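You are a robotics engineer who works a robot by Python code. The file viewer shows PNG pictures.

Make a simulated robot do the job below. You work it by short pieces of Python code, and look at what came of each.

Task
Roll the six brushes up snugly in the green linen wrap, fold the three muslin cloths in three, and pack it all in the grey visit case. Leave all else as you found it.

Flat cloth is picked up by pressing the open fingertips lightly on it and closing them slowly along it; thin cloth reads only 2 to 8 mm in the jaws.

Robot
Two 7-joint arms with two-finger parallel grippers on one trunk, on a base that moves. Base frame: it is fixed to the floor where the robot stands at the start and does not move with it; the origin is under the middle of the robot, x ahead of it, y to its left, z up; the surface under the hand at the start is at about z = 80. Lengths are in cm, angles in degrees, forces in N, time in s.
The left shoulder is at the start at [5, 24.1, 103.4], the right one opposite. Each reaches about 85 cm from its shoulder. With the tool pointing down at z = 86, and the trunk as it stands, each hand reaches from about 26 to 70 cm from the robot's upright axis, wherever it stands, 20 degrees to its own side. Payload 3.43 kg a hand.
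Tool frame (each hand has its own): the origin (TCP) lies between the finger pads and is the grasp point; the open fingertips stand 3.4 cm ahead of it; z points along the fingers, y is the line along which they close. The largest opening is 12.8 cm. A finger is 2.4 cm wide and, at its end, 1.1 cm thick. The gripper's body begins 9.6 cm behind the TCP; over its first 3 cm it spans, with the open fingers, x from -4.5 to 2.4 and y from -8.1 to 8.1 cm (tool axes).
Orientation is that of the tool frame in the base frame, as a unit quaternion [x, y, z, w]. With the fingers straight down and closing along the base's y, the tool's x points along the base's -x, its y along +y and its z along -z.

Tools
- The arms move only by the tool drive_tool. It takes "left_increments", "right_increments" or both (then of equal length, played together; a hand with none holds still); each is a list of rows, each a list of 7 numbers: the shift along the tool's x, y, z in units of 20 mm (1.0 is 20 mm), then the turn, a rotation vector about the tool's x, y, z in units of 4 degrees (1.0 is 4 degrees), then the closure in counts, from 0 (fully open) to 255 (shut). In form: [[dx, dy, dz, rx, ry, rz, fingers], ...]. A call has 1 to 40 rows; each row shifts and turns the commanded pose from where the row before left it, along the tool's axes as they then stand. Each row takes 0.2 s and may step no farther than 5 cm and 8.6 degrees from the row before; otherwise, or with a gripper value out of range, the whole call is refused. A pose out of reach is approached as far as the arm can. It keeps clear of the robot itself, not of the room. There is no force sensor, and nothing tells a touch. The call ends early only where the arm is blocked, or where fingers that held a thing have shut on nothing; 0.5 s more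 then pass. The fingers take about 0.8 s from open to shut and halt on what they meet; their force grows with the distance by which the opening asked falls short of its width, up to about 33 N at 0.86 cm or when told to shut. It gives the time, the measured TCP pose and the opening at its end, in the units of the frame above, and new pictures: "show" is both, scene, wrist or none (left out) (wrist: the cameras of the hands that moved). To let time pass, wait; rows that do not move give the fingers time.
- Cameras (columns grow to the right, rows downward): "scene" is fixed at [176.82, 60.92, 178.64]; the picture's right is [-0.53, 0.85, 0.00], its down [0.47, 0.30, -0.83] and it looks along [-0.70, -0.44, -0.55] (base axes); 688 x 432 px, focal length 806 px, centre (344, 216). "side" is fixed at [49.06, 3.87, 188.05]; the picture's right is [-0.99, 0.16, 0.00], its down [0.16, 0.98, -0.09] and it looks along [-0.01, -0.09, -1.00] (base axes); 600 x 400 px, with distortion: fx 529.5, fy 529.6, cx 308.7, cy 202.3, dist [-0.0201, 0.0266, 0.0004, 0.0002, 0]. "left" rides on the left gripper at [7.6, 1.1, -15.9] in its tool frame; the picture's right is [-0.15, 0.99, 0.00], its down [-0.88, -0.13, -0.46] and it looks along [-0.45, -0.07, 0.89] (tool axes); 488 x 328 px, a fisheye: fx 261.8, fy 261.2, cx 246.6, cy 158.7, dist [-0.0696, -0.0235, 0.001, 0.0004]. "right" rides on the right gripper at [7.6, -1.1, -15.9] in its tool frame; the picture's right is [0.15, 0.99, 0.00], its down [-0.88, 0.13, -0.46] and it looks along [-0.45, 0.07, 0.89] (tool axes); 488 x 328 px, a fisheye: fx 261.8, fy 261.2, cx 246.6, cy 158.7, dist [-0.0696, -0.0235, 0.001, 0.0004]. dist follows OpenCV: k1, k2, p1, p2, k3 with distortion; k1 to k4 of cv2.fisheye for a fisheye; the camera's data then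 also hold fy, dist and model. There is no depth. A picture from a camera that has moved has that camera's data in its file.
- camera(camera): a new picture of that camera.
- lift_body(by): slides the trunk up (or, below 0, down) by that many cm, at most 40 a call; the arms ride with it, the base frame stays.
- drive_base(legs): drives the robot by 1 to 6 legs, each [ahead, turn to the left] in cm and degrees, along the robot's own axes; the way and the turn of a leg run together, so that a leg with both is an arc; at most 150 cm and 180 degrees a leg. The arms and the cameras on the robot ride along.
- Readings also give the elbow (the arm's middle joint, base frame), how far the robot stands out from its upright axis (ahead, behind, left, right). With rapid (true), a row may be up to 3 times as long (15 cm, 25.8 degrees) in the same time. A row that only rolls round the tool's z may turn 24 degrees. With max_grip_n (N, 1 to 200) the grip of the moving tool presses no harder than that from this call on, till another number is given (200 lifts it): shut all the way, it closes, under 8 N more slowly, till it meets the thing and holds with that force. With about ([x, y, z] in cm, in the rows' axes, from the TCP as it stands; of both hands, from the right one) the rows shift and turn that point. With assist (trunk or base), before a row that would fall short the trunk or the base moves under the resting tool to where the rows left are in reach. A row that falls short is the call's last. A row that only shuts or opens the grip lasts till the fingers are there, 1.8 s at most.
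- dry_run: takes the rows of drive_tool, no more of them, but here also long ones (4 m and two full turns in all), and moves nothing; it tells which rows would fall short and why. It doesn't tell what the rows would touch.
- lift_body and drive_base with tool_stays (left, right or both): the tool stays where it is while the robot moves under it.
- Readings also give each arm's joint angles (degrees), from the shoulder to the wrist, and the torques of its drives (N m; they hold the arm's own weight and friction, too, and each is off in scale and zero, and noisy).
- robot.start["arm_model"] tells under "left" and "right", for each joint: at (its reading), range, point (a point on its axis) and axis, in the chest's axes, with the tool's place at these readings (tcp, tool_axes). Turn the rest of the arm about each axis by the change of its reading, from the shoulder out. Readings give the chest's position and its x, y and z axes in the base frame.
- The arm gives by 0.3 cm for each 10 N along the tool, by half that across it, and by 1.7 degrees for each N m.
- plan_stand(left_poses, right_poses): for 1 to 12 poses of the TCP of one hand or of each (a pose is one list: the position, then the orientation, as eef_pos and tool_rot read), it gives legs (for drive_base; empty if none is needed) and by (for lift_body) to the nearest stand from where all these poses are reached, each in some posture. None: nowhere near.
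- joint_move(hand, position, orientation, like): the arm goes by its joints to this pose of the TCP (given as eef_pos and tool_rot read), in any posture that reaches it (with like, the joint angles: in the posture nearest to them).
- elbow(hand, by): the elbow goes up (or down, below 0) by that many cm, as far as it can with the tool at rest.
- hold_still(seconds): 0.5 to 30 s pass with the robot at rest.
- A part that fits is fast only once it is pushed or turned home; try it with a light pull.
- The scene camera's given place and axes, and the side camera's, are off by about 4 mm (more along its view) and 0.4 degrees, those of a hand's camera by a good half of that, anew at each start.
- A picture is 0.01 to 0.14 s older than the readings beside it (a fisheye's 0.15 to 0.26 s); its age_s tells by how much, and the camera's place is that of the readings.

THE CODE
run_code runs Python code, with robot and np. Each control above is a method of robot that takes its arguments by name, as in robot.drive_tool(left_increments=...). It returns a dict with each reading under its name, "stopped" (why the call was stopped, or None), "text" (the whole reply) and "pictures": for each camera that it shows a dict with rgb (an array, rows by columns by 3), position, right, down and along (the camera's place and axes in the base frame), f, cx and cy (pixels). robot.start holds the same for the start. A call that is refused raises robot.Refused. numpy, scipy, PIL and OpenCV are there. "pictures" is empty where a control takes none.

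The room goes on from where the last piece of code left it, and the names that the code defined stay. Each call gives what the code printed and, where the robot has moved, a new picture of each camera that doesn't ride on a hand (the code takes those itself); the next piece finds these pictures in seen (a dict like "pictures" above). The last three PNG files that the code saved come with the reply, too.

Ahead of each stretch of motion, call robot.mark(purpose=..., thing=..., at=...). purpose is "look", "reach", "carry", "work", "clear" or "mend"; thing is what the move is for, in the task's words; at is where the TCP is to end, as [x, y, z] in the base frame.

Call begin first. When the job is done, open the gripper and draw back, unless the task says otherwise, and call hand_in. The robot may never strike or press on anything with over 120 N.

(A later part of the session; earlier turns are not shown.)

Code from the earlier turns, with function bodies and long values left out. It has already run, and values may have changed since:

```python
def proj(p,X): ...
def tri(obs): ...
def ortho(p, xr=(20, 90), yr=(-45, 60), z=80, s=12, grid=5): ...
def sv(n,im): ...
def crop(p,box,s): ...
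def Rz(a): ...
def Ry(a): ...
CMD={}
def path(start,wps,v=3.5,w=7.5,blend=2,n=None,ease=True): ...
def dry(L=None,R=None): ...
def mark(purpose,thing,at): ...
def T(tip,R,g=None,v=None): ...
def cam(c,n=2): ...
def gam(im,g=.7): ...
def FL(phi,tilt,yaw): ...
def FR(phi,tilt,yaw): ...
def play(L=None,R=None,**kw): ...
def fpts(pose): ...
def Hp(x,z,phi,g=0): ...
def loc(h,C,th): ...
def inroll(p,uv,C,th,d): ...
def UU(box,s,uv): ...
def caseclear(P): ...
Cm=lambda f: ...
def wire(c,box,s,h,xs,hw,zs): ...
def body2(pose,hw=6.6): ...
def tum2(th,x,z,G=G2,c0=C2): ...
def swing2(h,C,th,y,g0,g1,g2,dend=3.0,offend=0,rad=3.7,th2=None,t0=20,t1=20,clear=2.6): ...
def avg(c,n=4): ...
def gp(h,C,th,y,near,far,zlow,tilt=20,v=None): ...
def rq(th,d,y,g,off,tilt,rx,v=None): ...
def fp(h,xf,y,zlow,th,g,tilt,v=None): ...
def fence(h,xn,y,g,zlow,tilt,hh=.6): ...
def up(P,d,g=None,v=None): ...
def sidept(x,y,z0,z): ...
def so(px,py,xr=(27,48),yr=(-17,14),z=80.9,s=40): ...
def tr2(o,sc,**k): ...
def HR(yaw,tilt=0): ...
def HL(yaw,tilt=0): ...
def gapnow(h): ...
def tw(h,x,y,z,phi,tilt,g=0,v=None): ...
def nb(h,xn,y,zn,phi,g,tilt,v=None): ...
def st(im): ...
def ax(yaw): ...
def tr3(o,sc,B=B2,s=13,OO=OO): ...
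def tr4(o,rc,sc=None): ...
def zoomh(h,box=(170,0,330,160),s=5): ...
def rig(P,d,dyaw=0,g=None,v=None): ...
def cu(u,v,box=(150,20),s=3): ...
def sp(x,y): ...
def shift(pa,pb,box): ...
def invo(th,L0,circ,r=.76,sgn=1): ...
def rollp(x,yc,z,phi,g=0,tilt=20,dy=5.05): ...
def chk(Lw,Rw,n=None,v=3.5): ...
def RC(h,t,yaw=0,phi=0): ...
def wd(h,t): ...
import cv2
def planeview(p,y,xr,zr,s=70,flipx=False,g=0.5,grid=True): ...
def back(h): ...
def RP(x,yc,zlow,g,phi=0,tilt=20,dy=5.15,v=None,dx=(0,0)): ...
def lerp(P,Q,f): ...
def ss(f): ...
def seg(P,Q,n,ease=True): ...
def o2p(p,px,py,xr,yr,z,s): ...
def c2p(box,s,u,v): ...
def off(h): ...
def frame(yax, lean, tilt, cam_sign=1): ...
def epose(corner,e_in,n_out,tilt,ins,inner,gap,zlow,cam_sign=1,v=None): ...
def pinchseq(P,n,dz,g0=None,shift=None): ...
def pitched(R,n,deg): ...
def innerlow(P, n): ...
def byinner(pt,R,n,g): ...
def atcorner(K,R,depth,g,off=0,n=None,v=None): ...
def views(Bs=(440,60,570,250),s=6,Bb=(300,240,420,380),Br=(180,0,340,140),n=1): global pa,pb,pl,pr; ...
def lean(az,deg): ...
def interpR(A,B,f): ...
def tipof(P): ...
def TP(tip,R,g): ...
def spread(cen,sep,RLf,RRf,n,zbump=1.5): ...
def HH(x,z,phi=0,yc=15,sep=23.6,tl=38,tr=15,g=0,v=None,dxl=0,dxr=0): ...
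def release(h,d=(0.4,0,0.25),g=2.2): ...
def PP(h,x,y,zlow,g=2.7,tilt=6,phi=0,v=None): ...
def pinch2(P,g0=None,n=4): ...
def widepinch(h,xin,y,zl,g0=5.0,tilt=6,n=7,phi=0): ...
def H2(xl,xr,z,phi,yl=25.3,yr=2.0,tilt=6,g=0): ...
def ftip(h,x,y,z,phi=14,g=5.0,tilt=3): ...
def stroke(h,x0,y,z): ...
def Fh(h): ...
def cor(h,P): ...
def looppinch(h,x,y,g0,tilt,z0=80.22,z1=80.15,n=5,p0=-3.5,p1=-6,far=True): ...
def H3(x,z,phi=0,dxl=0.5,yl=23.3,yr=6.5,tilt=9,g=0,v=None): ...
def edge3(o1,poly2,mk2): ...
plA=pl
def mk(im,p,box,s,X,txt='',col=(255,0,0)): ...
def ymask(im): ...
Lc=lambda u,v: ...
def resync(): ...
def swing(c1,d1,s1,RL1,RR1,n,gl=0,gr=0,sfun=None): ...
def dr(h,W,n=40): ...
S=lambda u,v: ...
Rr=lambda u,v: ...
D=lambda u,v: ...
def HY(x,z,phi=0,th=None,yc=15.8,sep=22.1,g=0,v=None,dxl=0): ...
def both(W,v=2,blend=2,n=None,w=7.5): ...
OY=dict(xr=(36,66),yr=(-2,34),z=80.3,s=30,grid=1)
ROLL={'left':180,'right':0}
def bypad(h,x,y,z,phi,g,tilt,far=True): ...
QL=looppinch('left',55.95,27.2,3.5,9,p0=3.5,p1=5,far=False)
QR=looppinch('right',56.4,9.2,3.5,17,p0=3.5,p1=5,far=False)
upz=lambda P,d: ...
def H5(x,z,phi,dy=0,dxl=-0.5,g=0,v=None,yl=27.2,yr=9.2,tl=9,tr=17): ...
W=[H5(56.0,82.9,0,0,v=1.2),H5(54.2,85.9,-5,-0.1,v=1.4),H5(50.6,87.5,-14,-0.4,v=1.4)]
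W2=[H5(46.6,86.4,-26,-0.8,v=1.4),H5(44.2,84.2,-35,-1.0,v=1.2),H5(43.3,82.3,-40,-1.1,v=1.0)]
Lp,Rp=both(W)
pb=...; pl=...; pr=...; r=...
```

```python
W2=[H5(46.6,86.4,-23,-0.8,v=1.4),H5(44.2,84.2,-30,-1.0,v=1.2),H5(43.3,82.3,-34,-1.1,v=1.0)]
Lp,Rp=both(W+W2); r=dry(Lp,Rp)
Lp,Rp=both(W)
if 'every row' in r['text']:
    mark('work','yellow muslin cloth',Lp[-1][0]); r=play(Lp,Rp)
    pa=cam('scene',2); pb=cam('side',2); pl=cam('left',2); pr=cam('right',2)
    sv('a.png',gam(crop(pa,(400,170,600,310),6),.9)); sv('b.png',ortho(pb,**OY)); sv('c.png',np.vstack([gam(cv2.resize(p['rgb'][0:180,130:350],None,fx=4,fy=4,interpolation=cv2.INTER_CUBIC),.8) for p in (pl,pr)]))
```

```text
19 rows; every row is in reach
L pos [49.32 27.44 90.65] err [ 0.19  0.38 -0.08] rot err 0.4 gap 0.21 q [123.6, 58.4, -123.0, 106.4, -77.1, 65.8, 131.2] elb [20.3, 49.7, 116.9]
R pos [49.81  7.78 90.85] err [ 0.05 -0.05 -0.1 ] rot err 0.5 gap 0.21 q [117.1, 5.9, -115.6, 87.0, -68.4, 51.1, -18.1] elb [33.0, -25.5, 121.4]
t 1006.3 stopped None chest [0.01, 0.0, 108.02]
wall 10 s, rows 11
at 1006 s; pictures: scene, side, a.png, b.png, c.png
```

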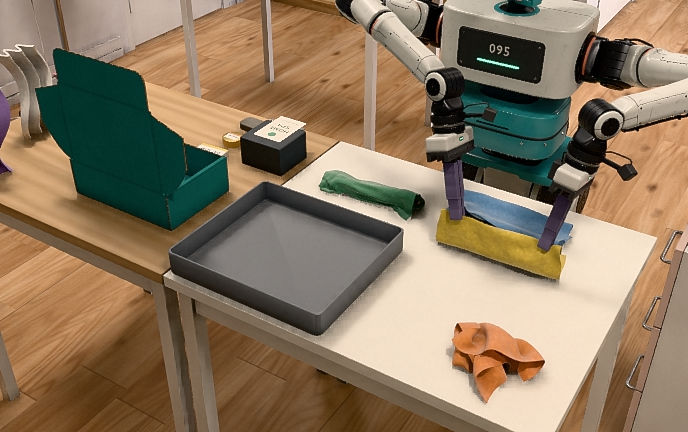

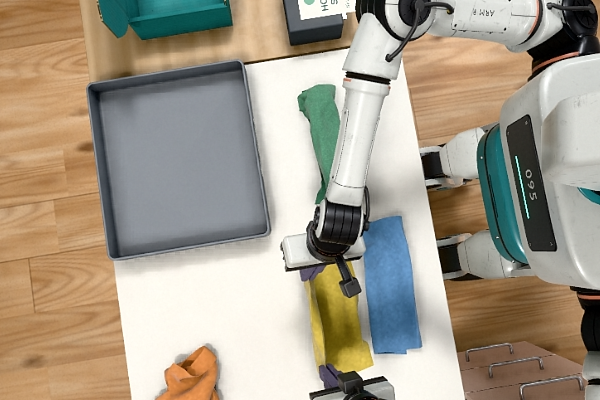

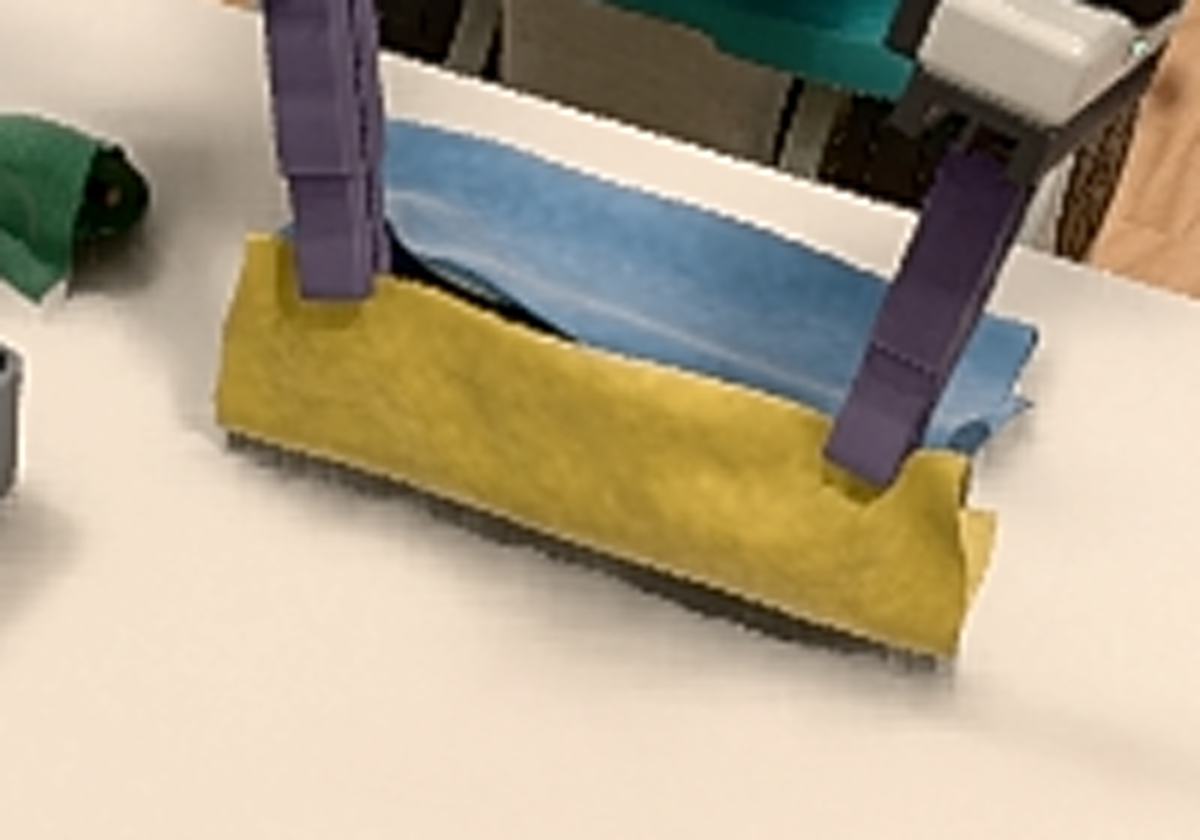

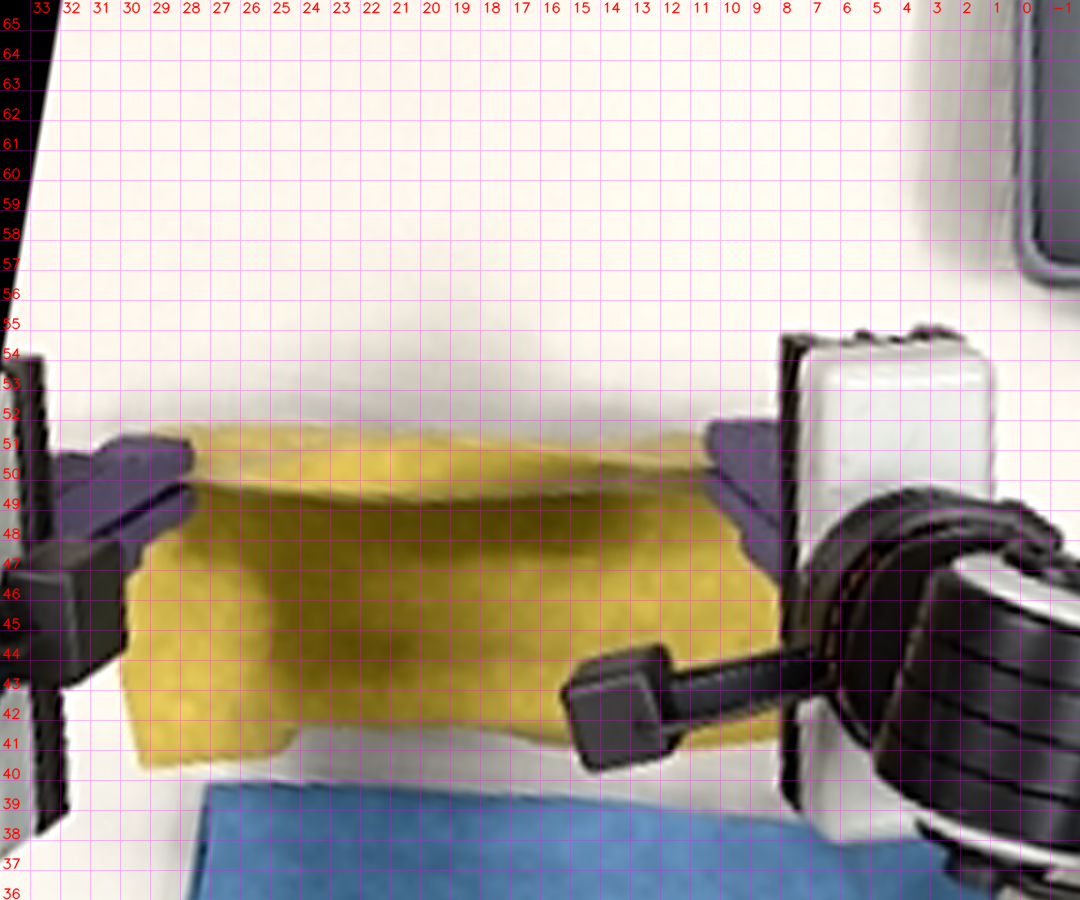

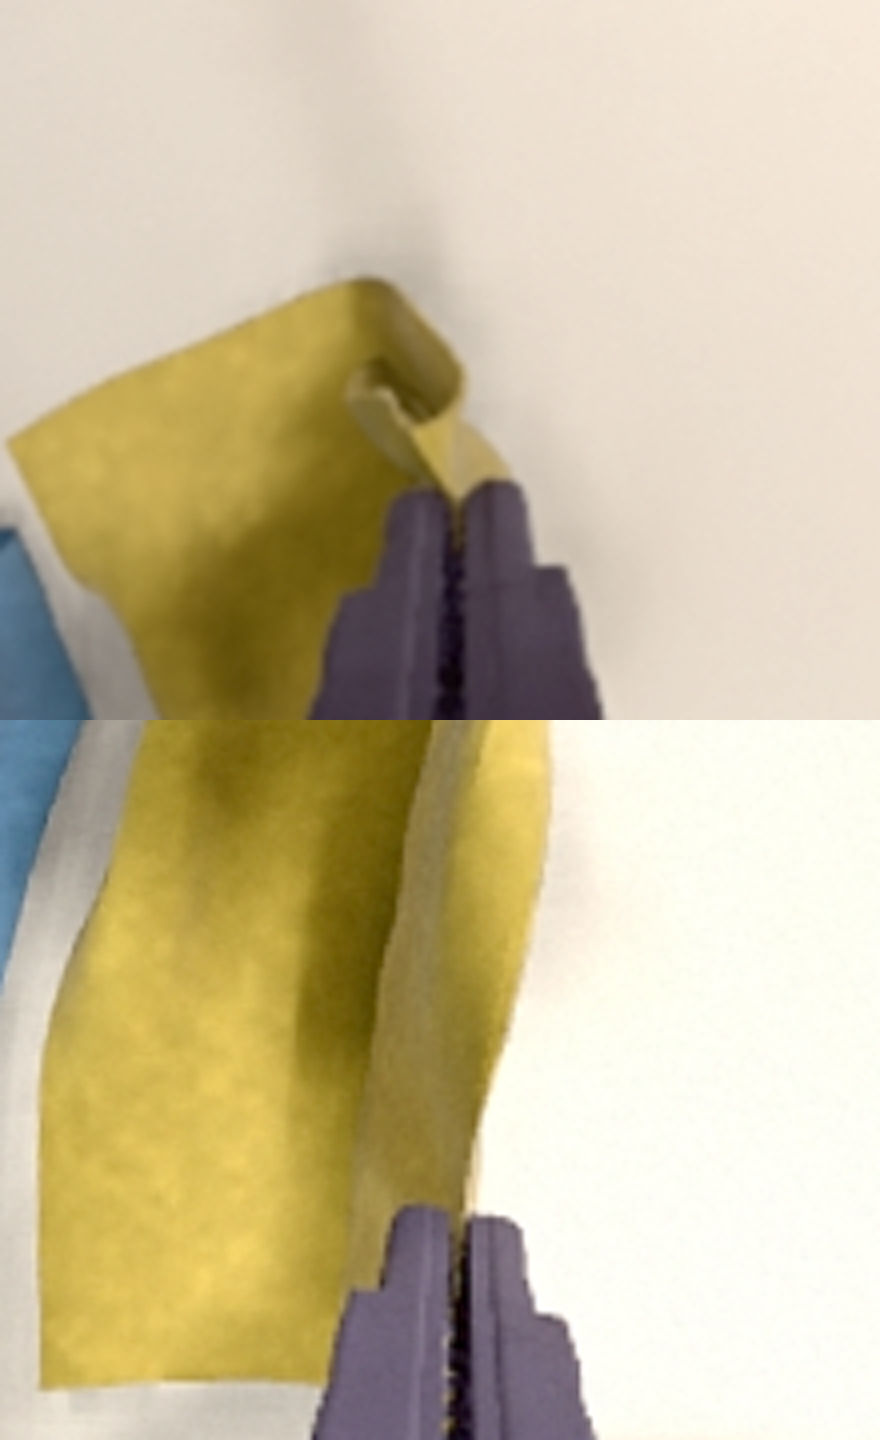

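```python
W2=[H5(46.7,86.3,-23,-0.7,v=1.4,dxl=-0.3),H5(44.4,84.2,-30,-0.9,v=1.2,dxl=-0.2),H5(43.5,82.4,-35,-1.0,v=1.0,dxl=-0.2)]
Lp,Rp=both(W2); r=dry(Lp,Rp)
if 'every row' in r['text']:
    mark('work','yellow muslin cloth',Lp[-1][0]); r=play(Lp,Rp)
    pa=cam('scene',2); pb=cam('side',2); pl=cam('left',2); pr=cam('right',2)
    sv('a.png',gam(crop(pa,(410,180,610,310),6),.9)); sv('b.png',ortho(pb,**OY)); sv('c.png',np.vstack([gam(cv2.resize(p['rgb'][0:180,130:380],None,fx=4,fy=4,interpolation=cv2.INTER_CUBIC),.8) for p in (pl,pr)]))
```

```text
11 rows; every row is in reach
L pos [41.35 26.81 85.12] err [ 0.14  0.35 -0.  ] rot err 0.2 gap 0.21 q [112.1, 82.7, -122.7, 141.0, -125.1, 56.2, 155.9] elb [10.6, 54.6, 109.1]
R pos [41.57  7.22 85.23] err [-0.02 -0.01 -0.13] rot err 0.2 gap 0.21 q [127.3, -4.4, -127.3, 119.2, -122.8, 44.1, 47.7] elb [30.2, -20.1, 125.7]
t 1009.0 stopped None chest [0.01, 0.0, 107.96]
wall 9 s, rows 11
at 1009 s; pictures: scene, side, a.png, b.png, c.png
```

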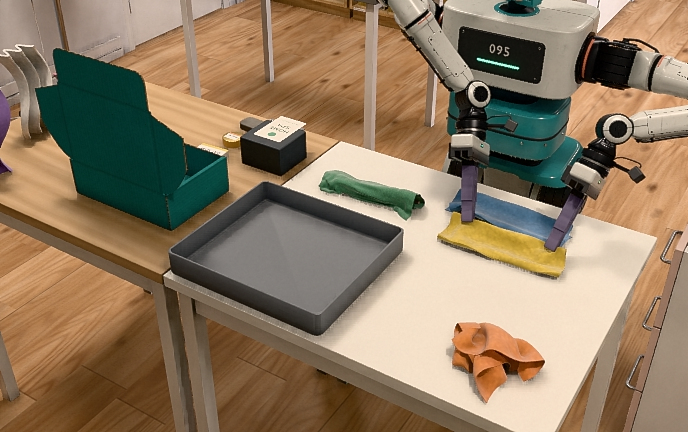

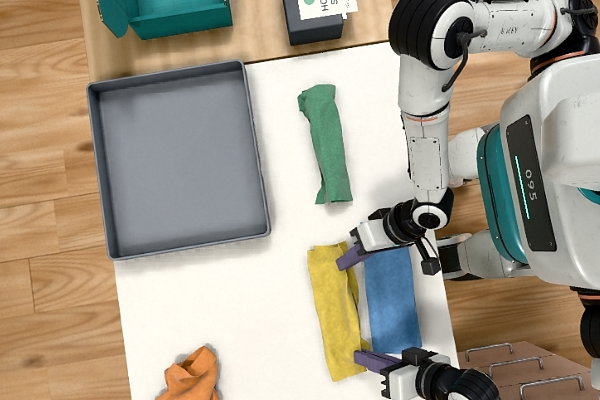

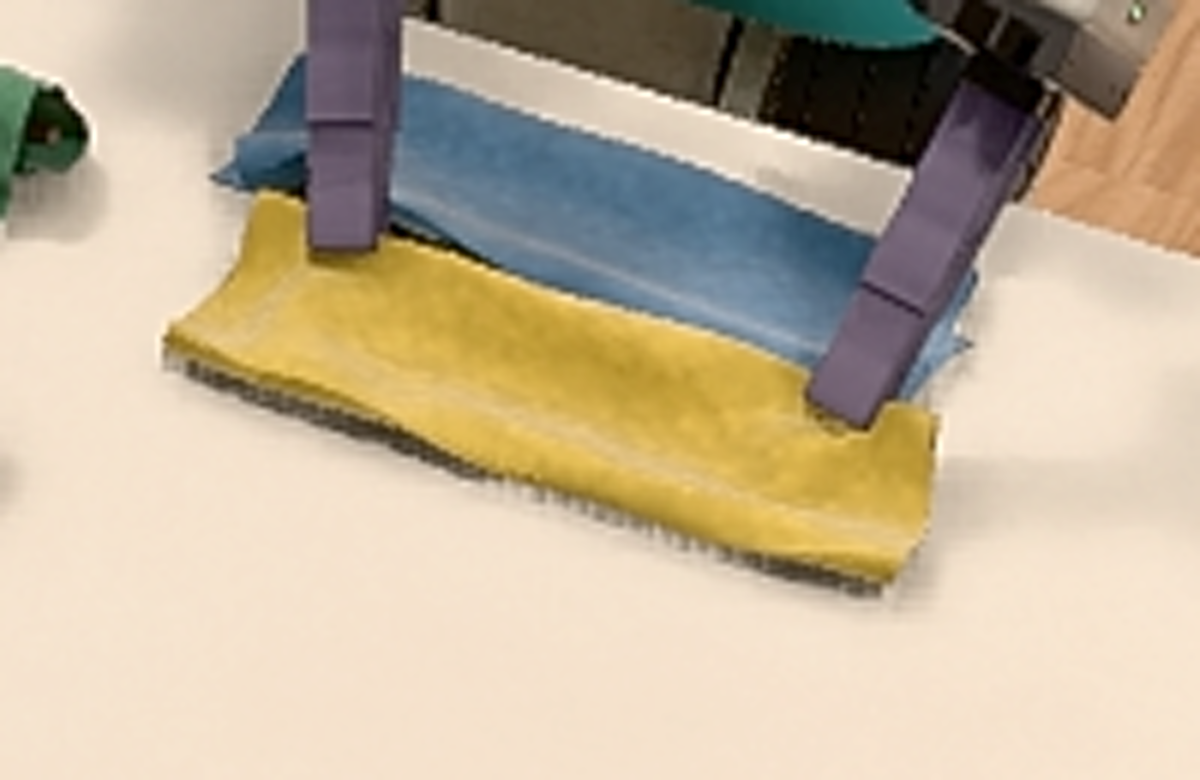

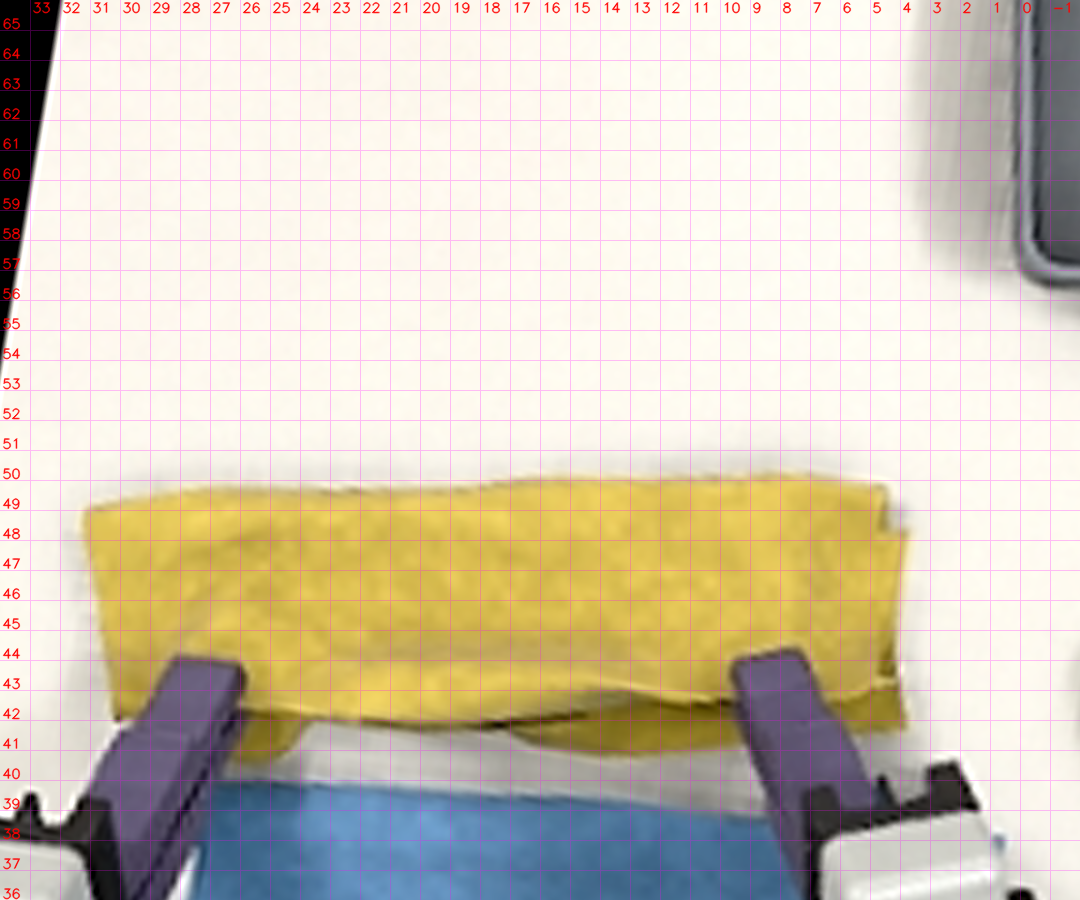

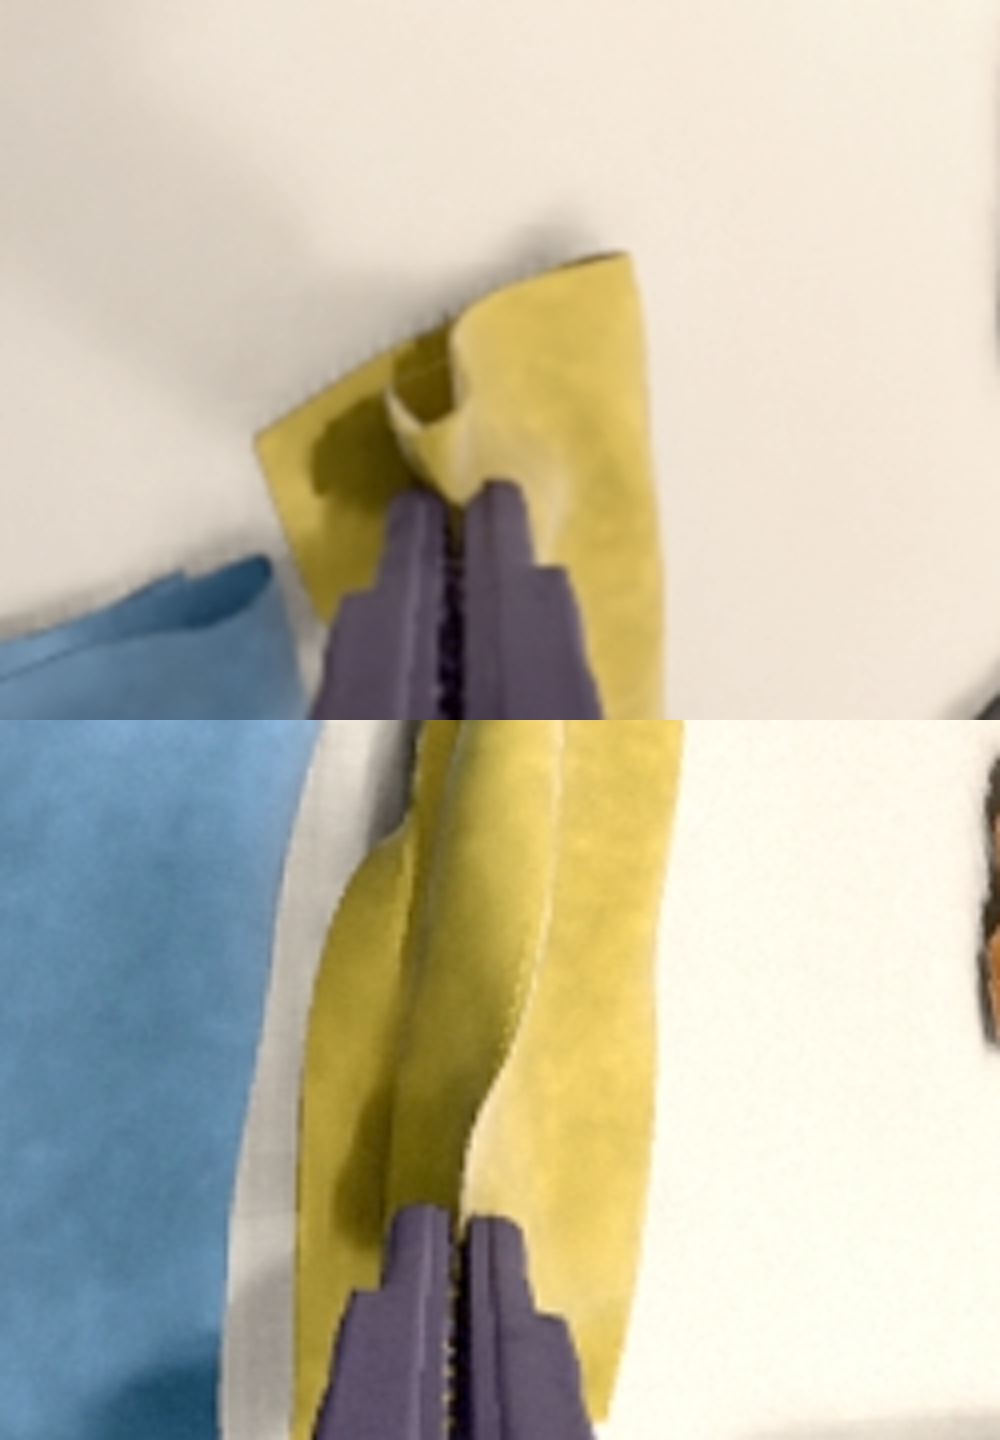

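```python
pa=avg('scene',5); pb=avg('side',4)
BS=(440,310,555,412); sv('a.png',crop(pa,BS,10)); BB=(150,335,235,400); sv('b.png',crop(pb,BB,13))
u=proj(plA,np.array([78,27,82.])); BL=(int(u[0])-45,int(u[1])-45,int(u[0])+65,int(u[1])+35); sv('c.png',gam(crop(plA,BL,10),.85)); print(BL)
```

```text
(128, 134, 238, 214)
at 1009 s; pictures: a.png, b.png, c.png
```

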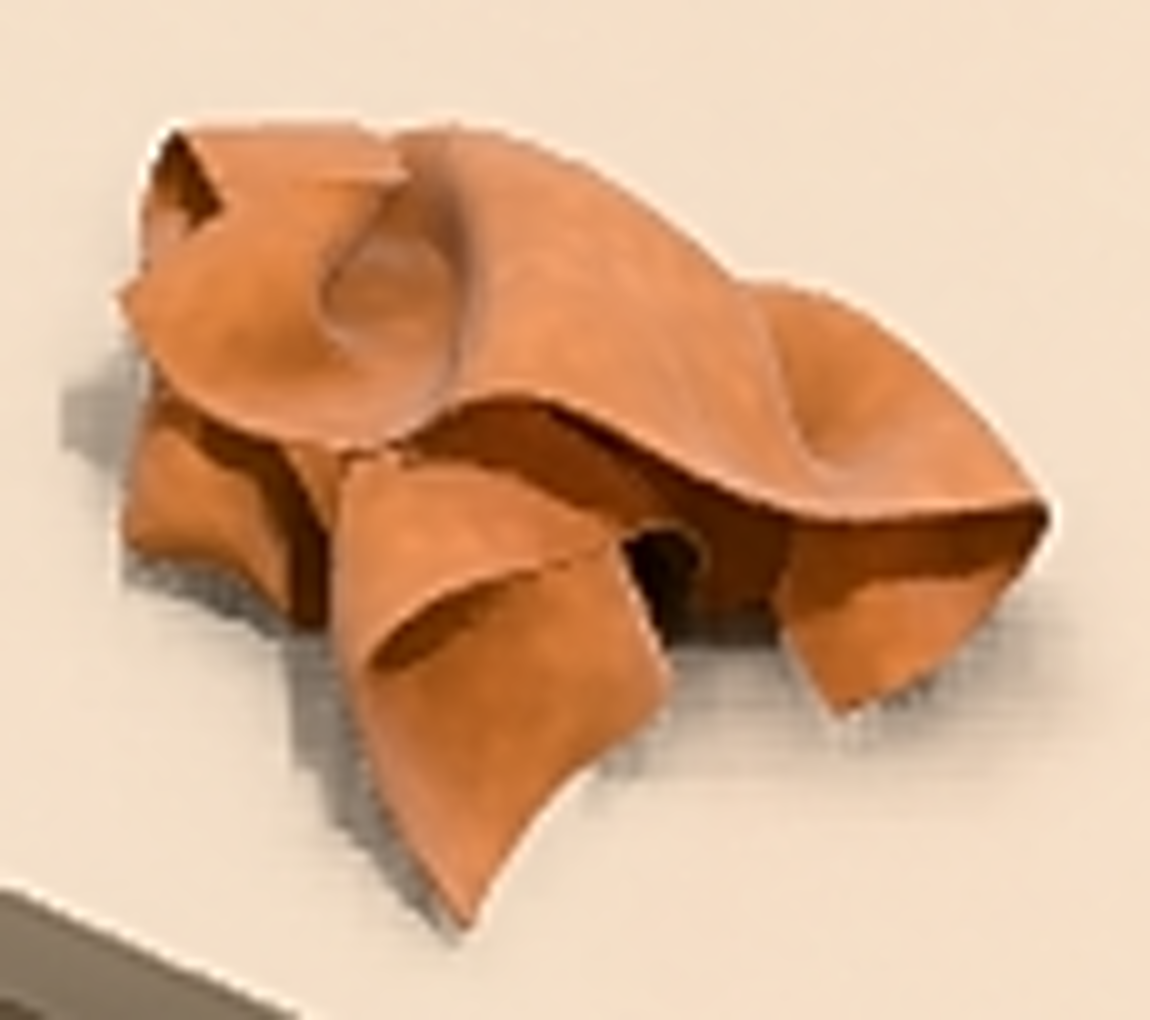

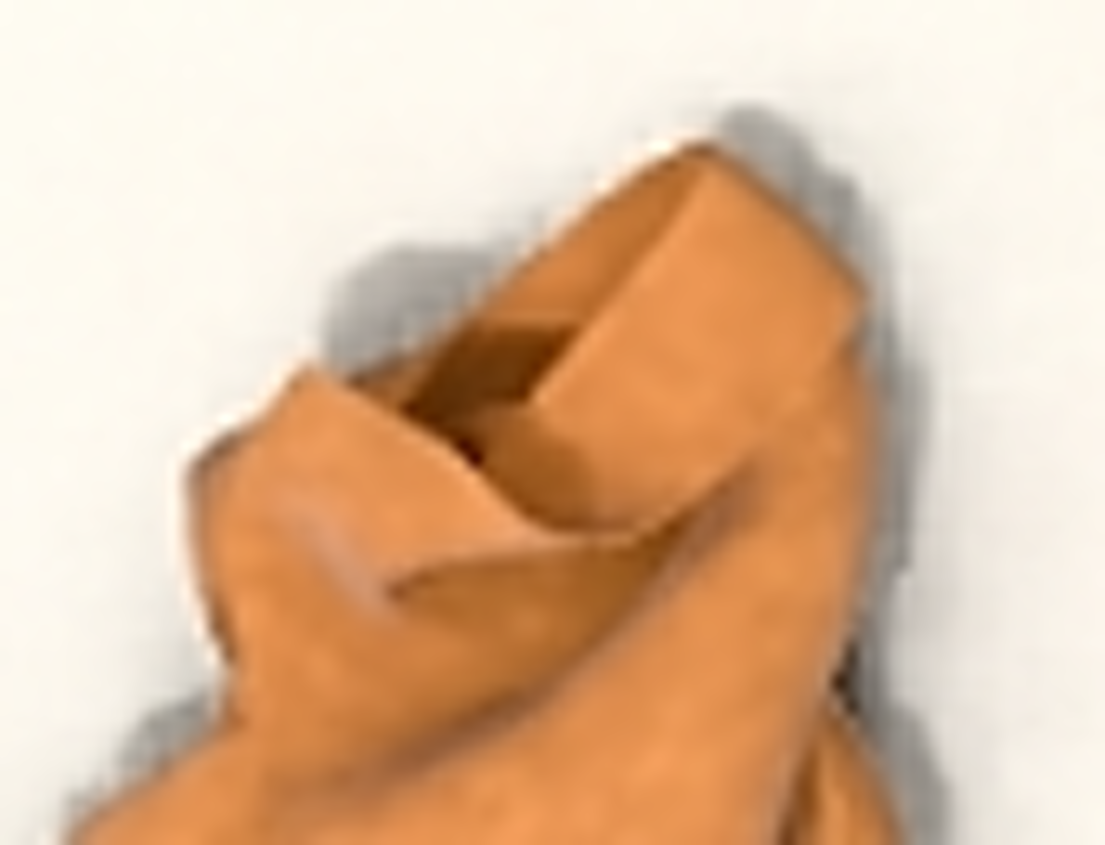

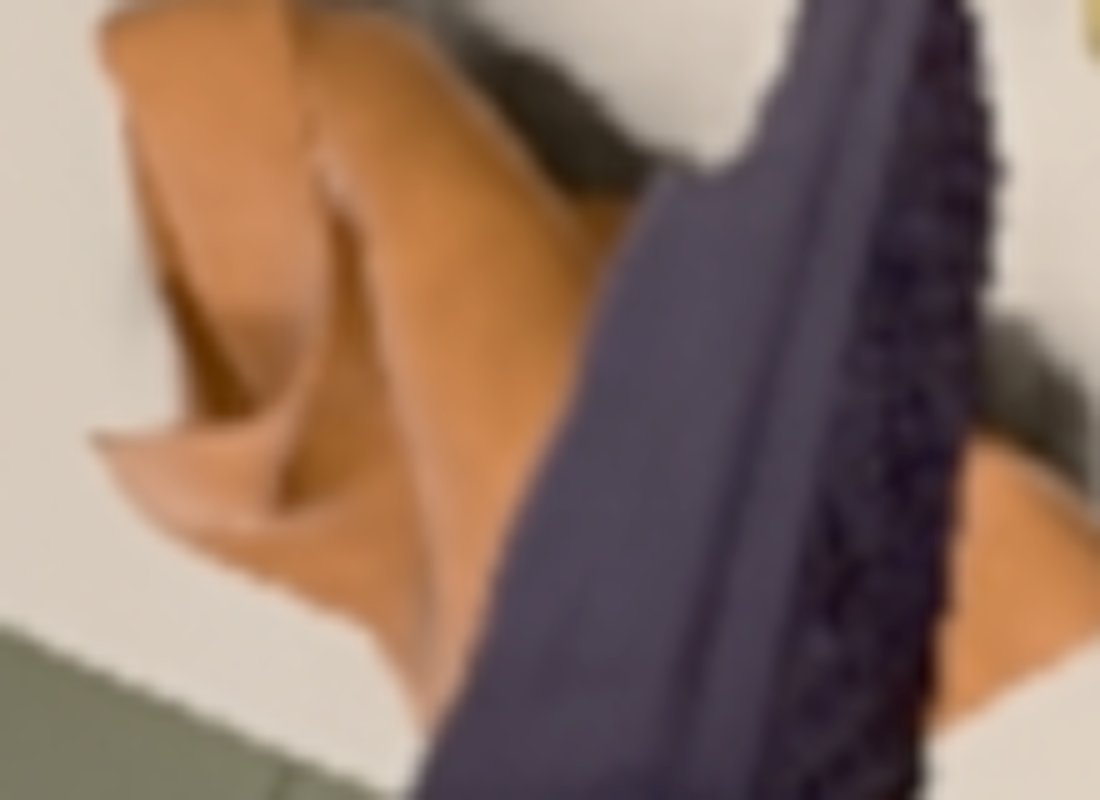

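```python
S=lambda u,v:(pa,c2p(BS,10,u,v)); D=lambda u,v:(pb,c2p(BB,13,u,v)); Lc=lambda u,v:(plA,c2p(BL,10,u,v))
A,e=tri([S(118,297),D(305,366),Lc(88,437)]); print('A',A,e)
poly=[(118,297),(170,255),(230,212),(290,183),(350,180),(405,175)]
for uv in [(370,395),(440,440),(500,495),(545,532),(600,538),(640,535)]: print('e1',edge3(D(*uv),poly,S)[:2])
poly=[(118,297),(140,350),(175,395),(240,428),(320,452),(400,438),(470,402),(540,397)]
for uv in [(280,405),(240,440),(205,480),(205,560),(235,660),(245,760)]: print('e2',edge3(D(*uv),poly,S)[:2])
poly=[(118,297),(140,350),(175,395),(240,428),(320,452),(400,438),(470,402),(540,397)]
for uv in [(120,490),(160,530),(250,575),(370,630)]: print('e2L',edge3(Lc(*uv),poly,S)[:2])
print('dcone',tri([S(335,335),D(390,595),Lc(285,505)]))
print('apex',tri([S(178,132),D(705,148),Lc(103,42)]))
print('tip',tri([S(405,175),D(640,535)]))
```

```text
A [79.21 21.61 83.5 ] [0.1, 0.12, 0.2]
e1 (0.0, array([78.18, 22.24, 83.96]))
e1 (0.0, array([77.09, 22.96, 84.53]))
e1 (0.01, array([76.24, 23.83, 84.85]))
e1 (0.0, array([75.67, 24.49, 84.8 ]))
e1 (0.0, array([74.96, 24.77, 84.47]))
e1 (0.01, array([74.44, 24.88, 84.16]))
e2 (0.0, array([79.76, 22.3 , 83.18]))
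e2 (0.01, array([80.33, 22.64, 83.54]))
e2 (0.0, array([80.85, 23.1 , 83.79]))
e2 (0.0, array([81.1 , 24.31, 83.53]))
e2 (0.01, array([80.91, 25.85, 83.41]))
e2 (0.0, array([80.77, 27.19, 84.05]))
e2L (0.0, array([79.86, 22.14, 83.69]))
e2L (0.0, array([80.53, 22.89, 83.56]))
e2L (0.01, array([80.93, 24.47, 83.34]))
e2L (0.0, array([80.72, 26.6 , 83.58]))
dcone (array([78.38, 25.12, 83.79]), [0.26, 0.1, 0.35])
apex (array([73.1 , 19.92, 81.85]), [0.14, 0.15, 0.01])
tip (array([74.44, 24.88, 84.16]), [0.01, 0.01])
at 1009 s; pictures: none, as the robot has not moved
```

```python
def RO(az,p,roll):
    z=np.array([np.cos(np.radians(az))*np.cos(np.radians(p)),np.sin(np.radians(az))*np.cos(np.radians(p)),-np.sin(np.radians(p))])
    x=np.array([np.sin(np.radians(az)),-np.cos(np.radians(az)),0.]); y=np.cross(z,x)
    return np.stack([x,y,z],1)@Rz(roll)
L2=release('left',d=(-0.4,0,0.3),g=2.2); R2=release('right',d=(-0.4,0,0.3),g=2.2)
La=L2[-1]; tl=tipof(La)
Lw0=[T(tl+[-0.9,0,1.6],FL(-27,9,180),2.6),T(tl+[0,0,5],FL(-22,9,165),3.0)]
A=np.array([79.2,21.6,83.5])
for az,p in [(35,25),(45,25),(52,25),(58,25)]:
    Rq=RO(az,p,-15); Gt=A+2.2*Rq[:,2]-0.8*Rq[:,0]+[0,0,0.9]
    W=Lw0+[T((55,22,93),Ry(-35)@FL(0,0,90),3.2),T(Gt-7*Rq[:,2],Rq,3.2),T(Gt,Rq,3.2)]
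    print(az,p,Gt,Rq[:,0],body2(T(Gt,Rq,3.2),8.1)[:,2].min(),dr('left',W))
```

```text
35 25 [80.32 23.33 83.28] [ 0.64 -0.73  0.23] 81.07578879803492 every row is in reach
45 25 [80.   23.49 83.28] [ 0.76 -0.61  0.23] 81.07578879803492 left hand would fall short: row 39 (row 39: the arm is stretched; short by 1.0 cm and 0.0 degrees; the last pose is in reach with the trunk moved by -5.0 cm; with assist the robot looks for a place from which the rows are in reach)
52 25 [79.76 23.58 83.28] [ 0.83 -0.51  0.23] 81.07578879803492 left hand would fall short: row 36, 37, 38, 39, 40 (row 36: the arm is stretched; short by 1.6 cm and 2.0 degrees; no clear posture reaches the last pose from here; it does with the base 10.0 cm ahead and 0.0 to the left; it does with the tool turned by [-1.0,
58 25 [79.55 23.63 83.28] [ 0.88 -0.42  0.23] 81.07578879803492 left hand would fall short: row 34, 35, 36, 37, 38, 39, 40 (row 34: the arm is stretched; short by 0.4 cm and 1.0 degrees; no clear posture reaches the last pose from here; it does with the base 10.0 cm ahead and 0.0 to the left and the trunk moved by -15.0; w
at 1009 s; pictures: scene, side
```

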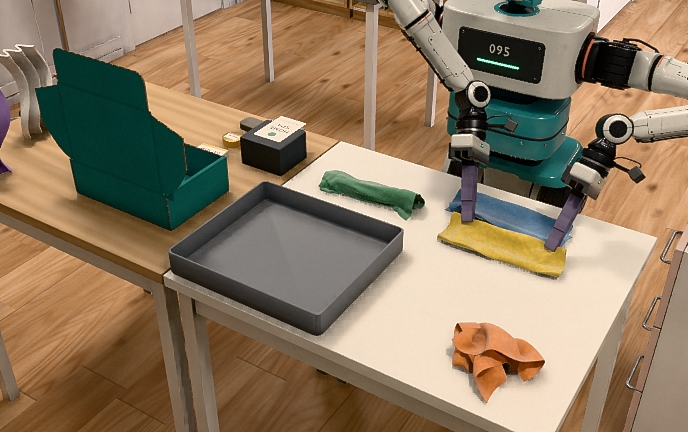

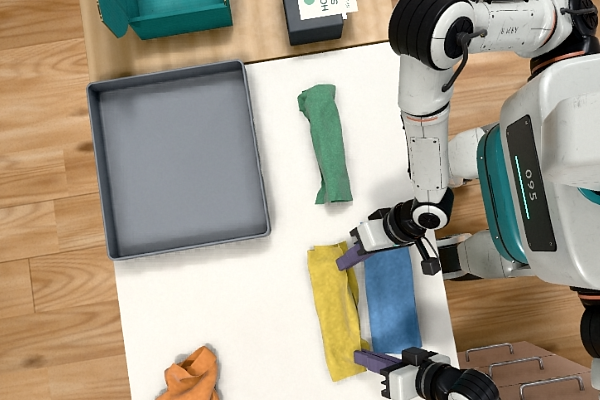

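```python
Rq=RO(40,25,15); Gt=A+2.2*Rq[:,2]-0.8*Rq[:,0]+[0,0,0.9]
Lw=[Lw0[0]+(1.2,),Lw0[1]+(2.0,),T((57,21,92),Ry(-35)@FL(0,0,90),3.2),T(Gt-7*Rq[:,2],Rq,3.2)]
L3=path(La,Lw,v=3,w=8)
Ra=R2[-1]; tr=tipof(Ra)
Rw=[T(tr+[-0.9,0,1.6],FR(-30,17,0),2.6,1.2),T(tr+[-1,-1,5],FR(-25,22,0),3.0,2.0),T((40,-5,94),FR(0,80,0),3.2,0.9)]
R3=path(Ra,Rw,v=3,w=4); print(len(L3),len(R3))
r=dry(L2+L3,R2+R3); print(Gt,Rq[:,0],body2(T(Gt,Rq,3.2),8.1)[:,2].min())
if 'every row' in r['text']:
    mark('clear','yellow muslin cloth',L3[4][0]); r=play(L2+L3[:5],R2+R3[:5],quiet=True)
    mark('reach','orange muslin cloth',L3[-1][0]); r=play(L3[5:],R3[5:])
    pa=cam('scene',2); pb=cam('side',2); pl=cam('left',3)
    sv('b.png',ortho(pb,xr=(26,62),yr=(-2,34),z=80.5,s=28,grid=1)); sv('c.png',gam(cv2.resize(pl['rgb'][20:200,150:350],None,fx=5.5,fy=5.5,interpolation=cv2.INTER_CUBIC),.85))
    sv('a.png',gam(crop(pa,(410,180,610,310),6),.9))
```

```text
26 22
30 rows; every row is in reach
[80.3  23.53 83.66] [ 0.54 -0.81 -0.23] 81.49801428685257
L pos [73.18 17.75 88.03] err [ 0.1   0.28 -0.02] rot err 0.4 gap 3.32 q [95.6, -0.3, -127.3, 53.2, -130.0, 75.2, 6.2] elb [36.0, 22.4, 109.8]
R pos [39.94 -8.4  94.54] err [-0.06 -0.05 -0.05] rot err 0.1 gap 3.32 q [70.6, 67.0, -84.7, 113.2, -17.5, 42.6, -91.7] elb [18.2, -51.9, 103.5]
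t 1015.8 stopped None chest [-0.0, 0.0, 107.98]
wall 3 s, rows 21
at 1016 s; pictures: scene, side, b.png, c.png, a.png
```

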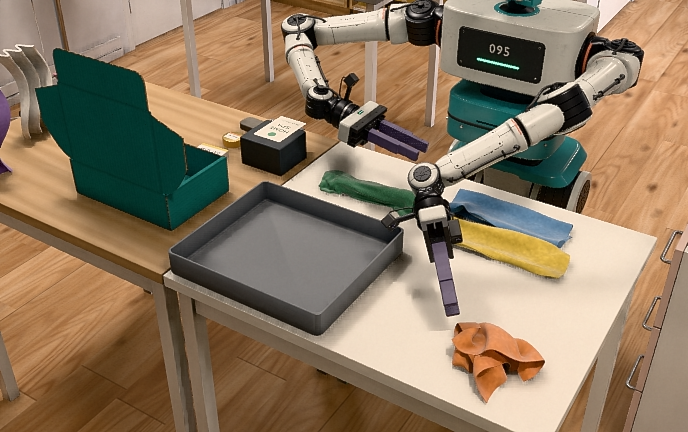

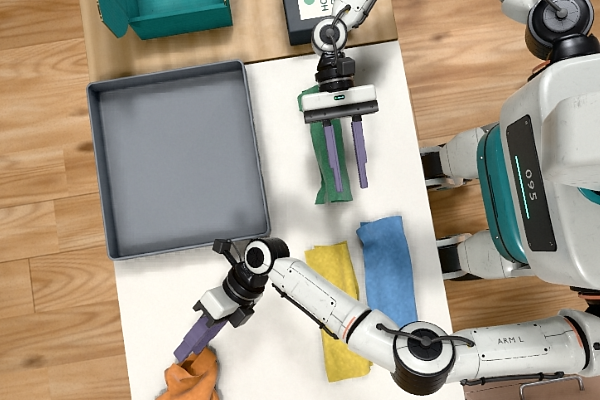

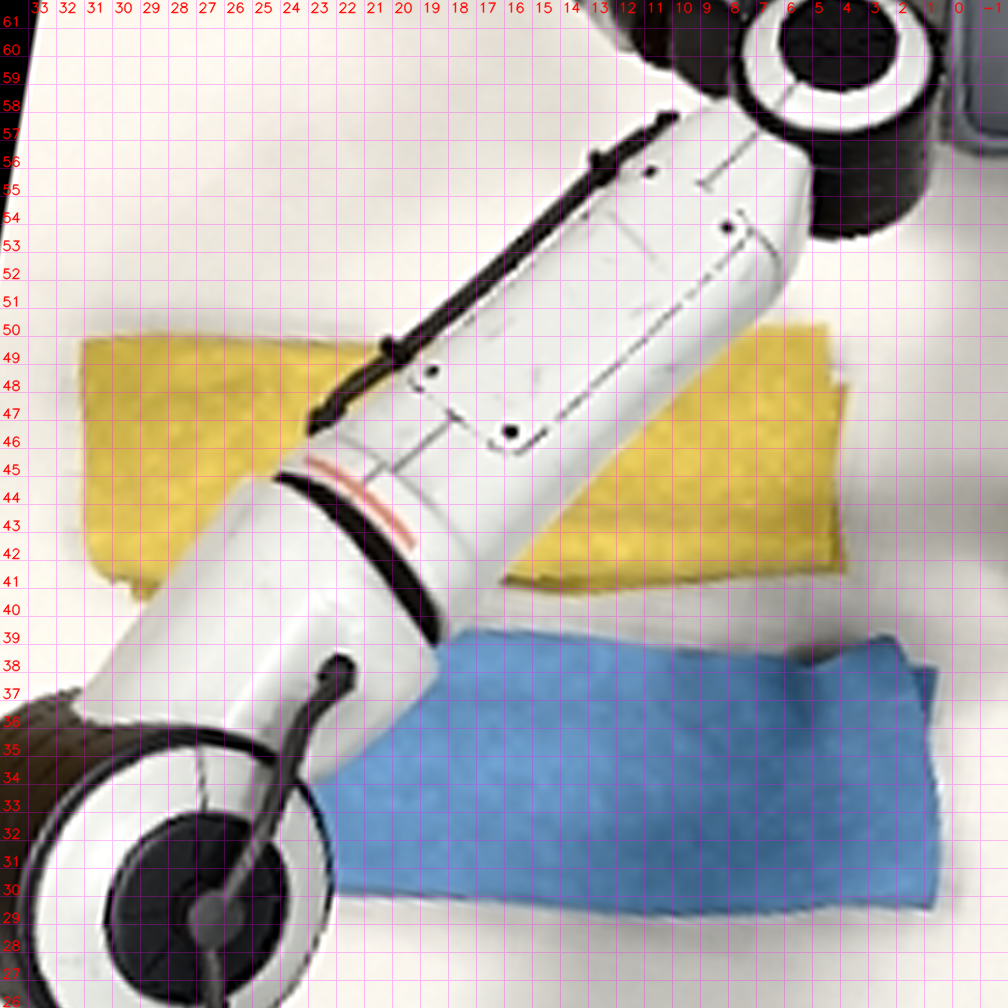

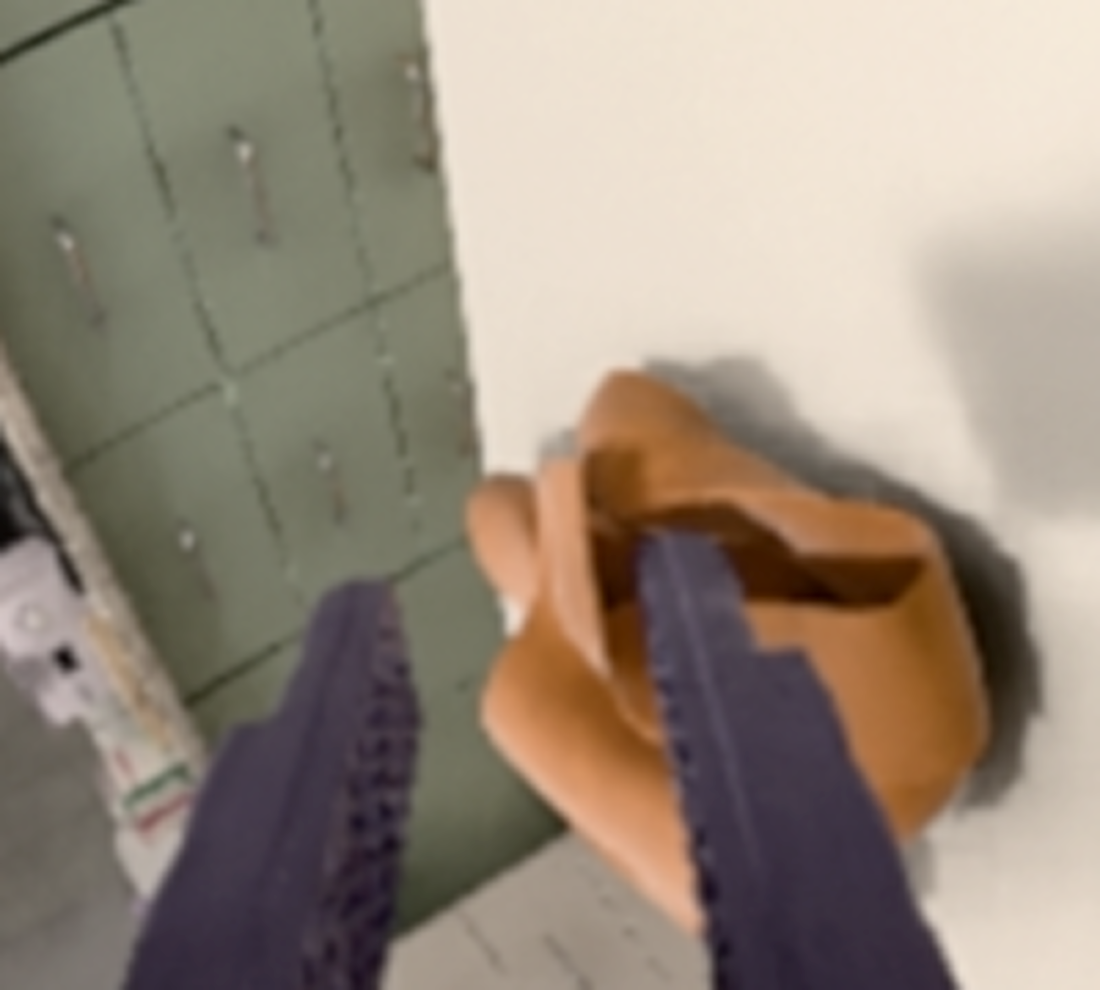

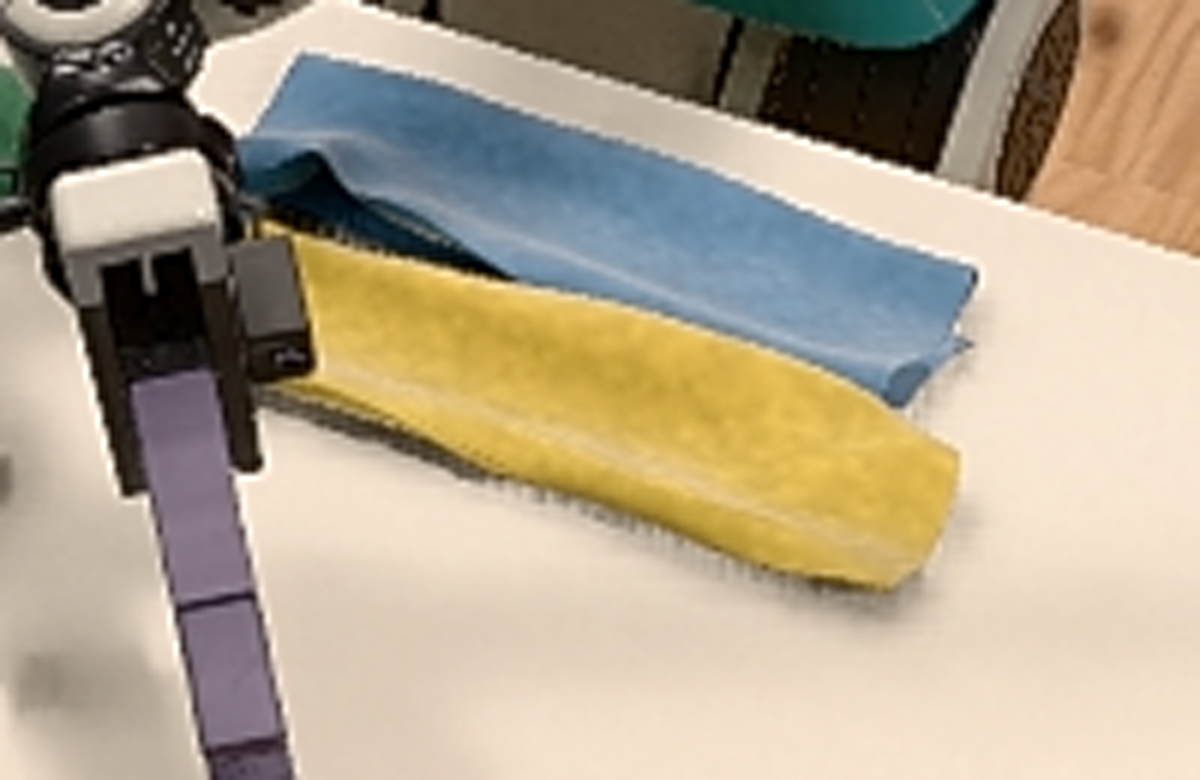

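```python
BL=(215,65,305,160); im=gam(crop(pl,BL,12),.85).copy()
mk(im,pl,BL,12,A,'A',(0,0,255))
for q in ([78.18,22.24,83.96],[77.09,22.96,84.53],[76.24,23.83,84.85],[80.33,22.64,83.54],[80.85,23.1,83.7],[81.1,24.31,83.5]): mk(im,pl,BL,12,q,'',(0,0,255))
for q in fpts(T(Gt,Rq,3.2)): mk(im,pl,BL,12,q)
sv('a.png',im)
print([(np.round(Rq.T@(np.array(q)-Gt),2)) for q in (A,[78.18,22.24,83.96],[77.09,22.96,84.53],[80.33,22.64,83.54],[80.85,23.1,83.7],[78.38,25.12,83.79])])
```

```text
[array([ 1.01,  0.79, -1.82]), array([-0.16,  0.83, -2.35]), array([-1.47,  0.81, -2.93]), array([ 0.77,  0.14, -0.45]), array([ 0.64, -0.27,  0.12]), array([-2.35,  0.7 , -0.46])]
at 1016 s; pictures: a.png
```

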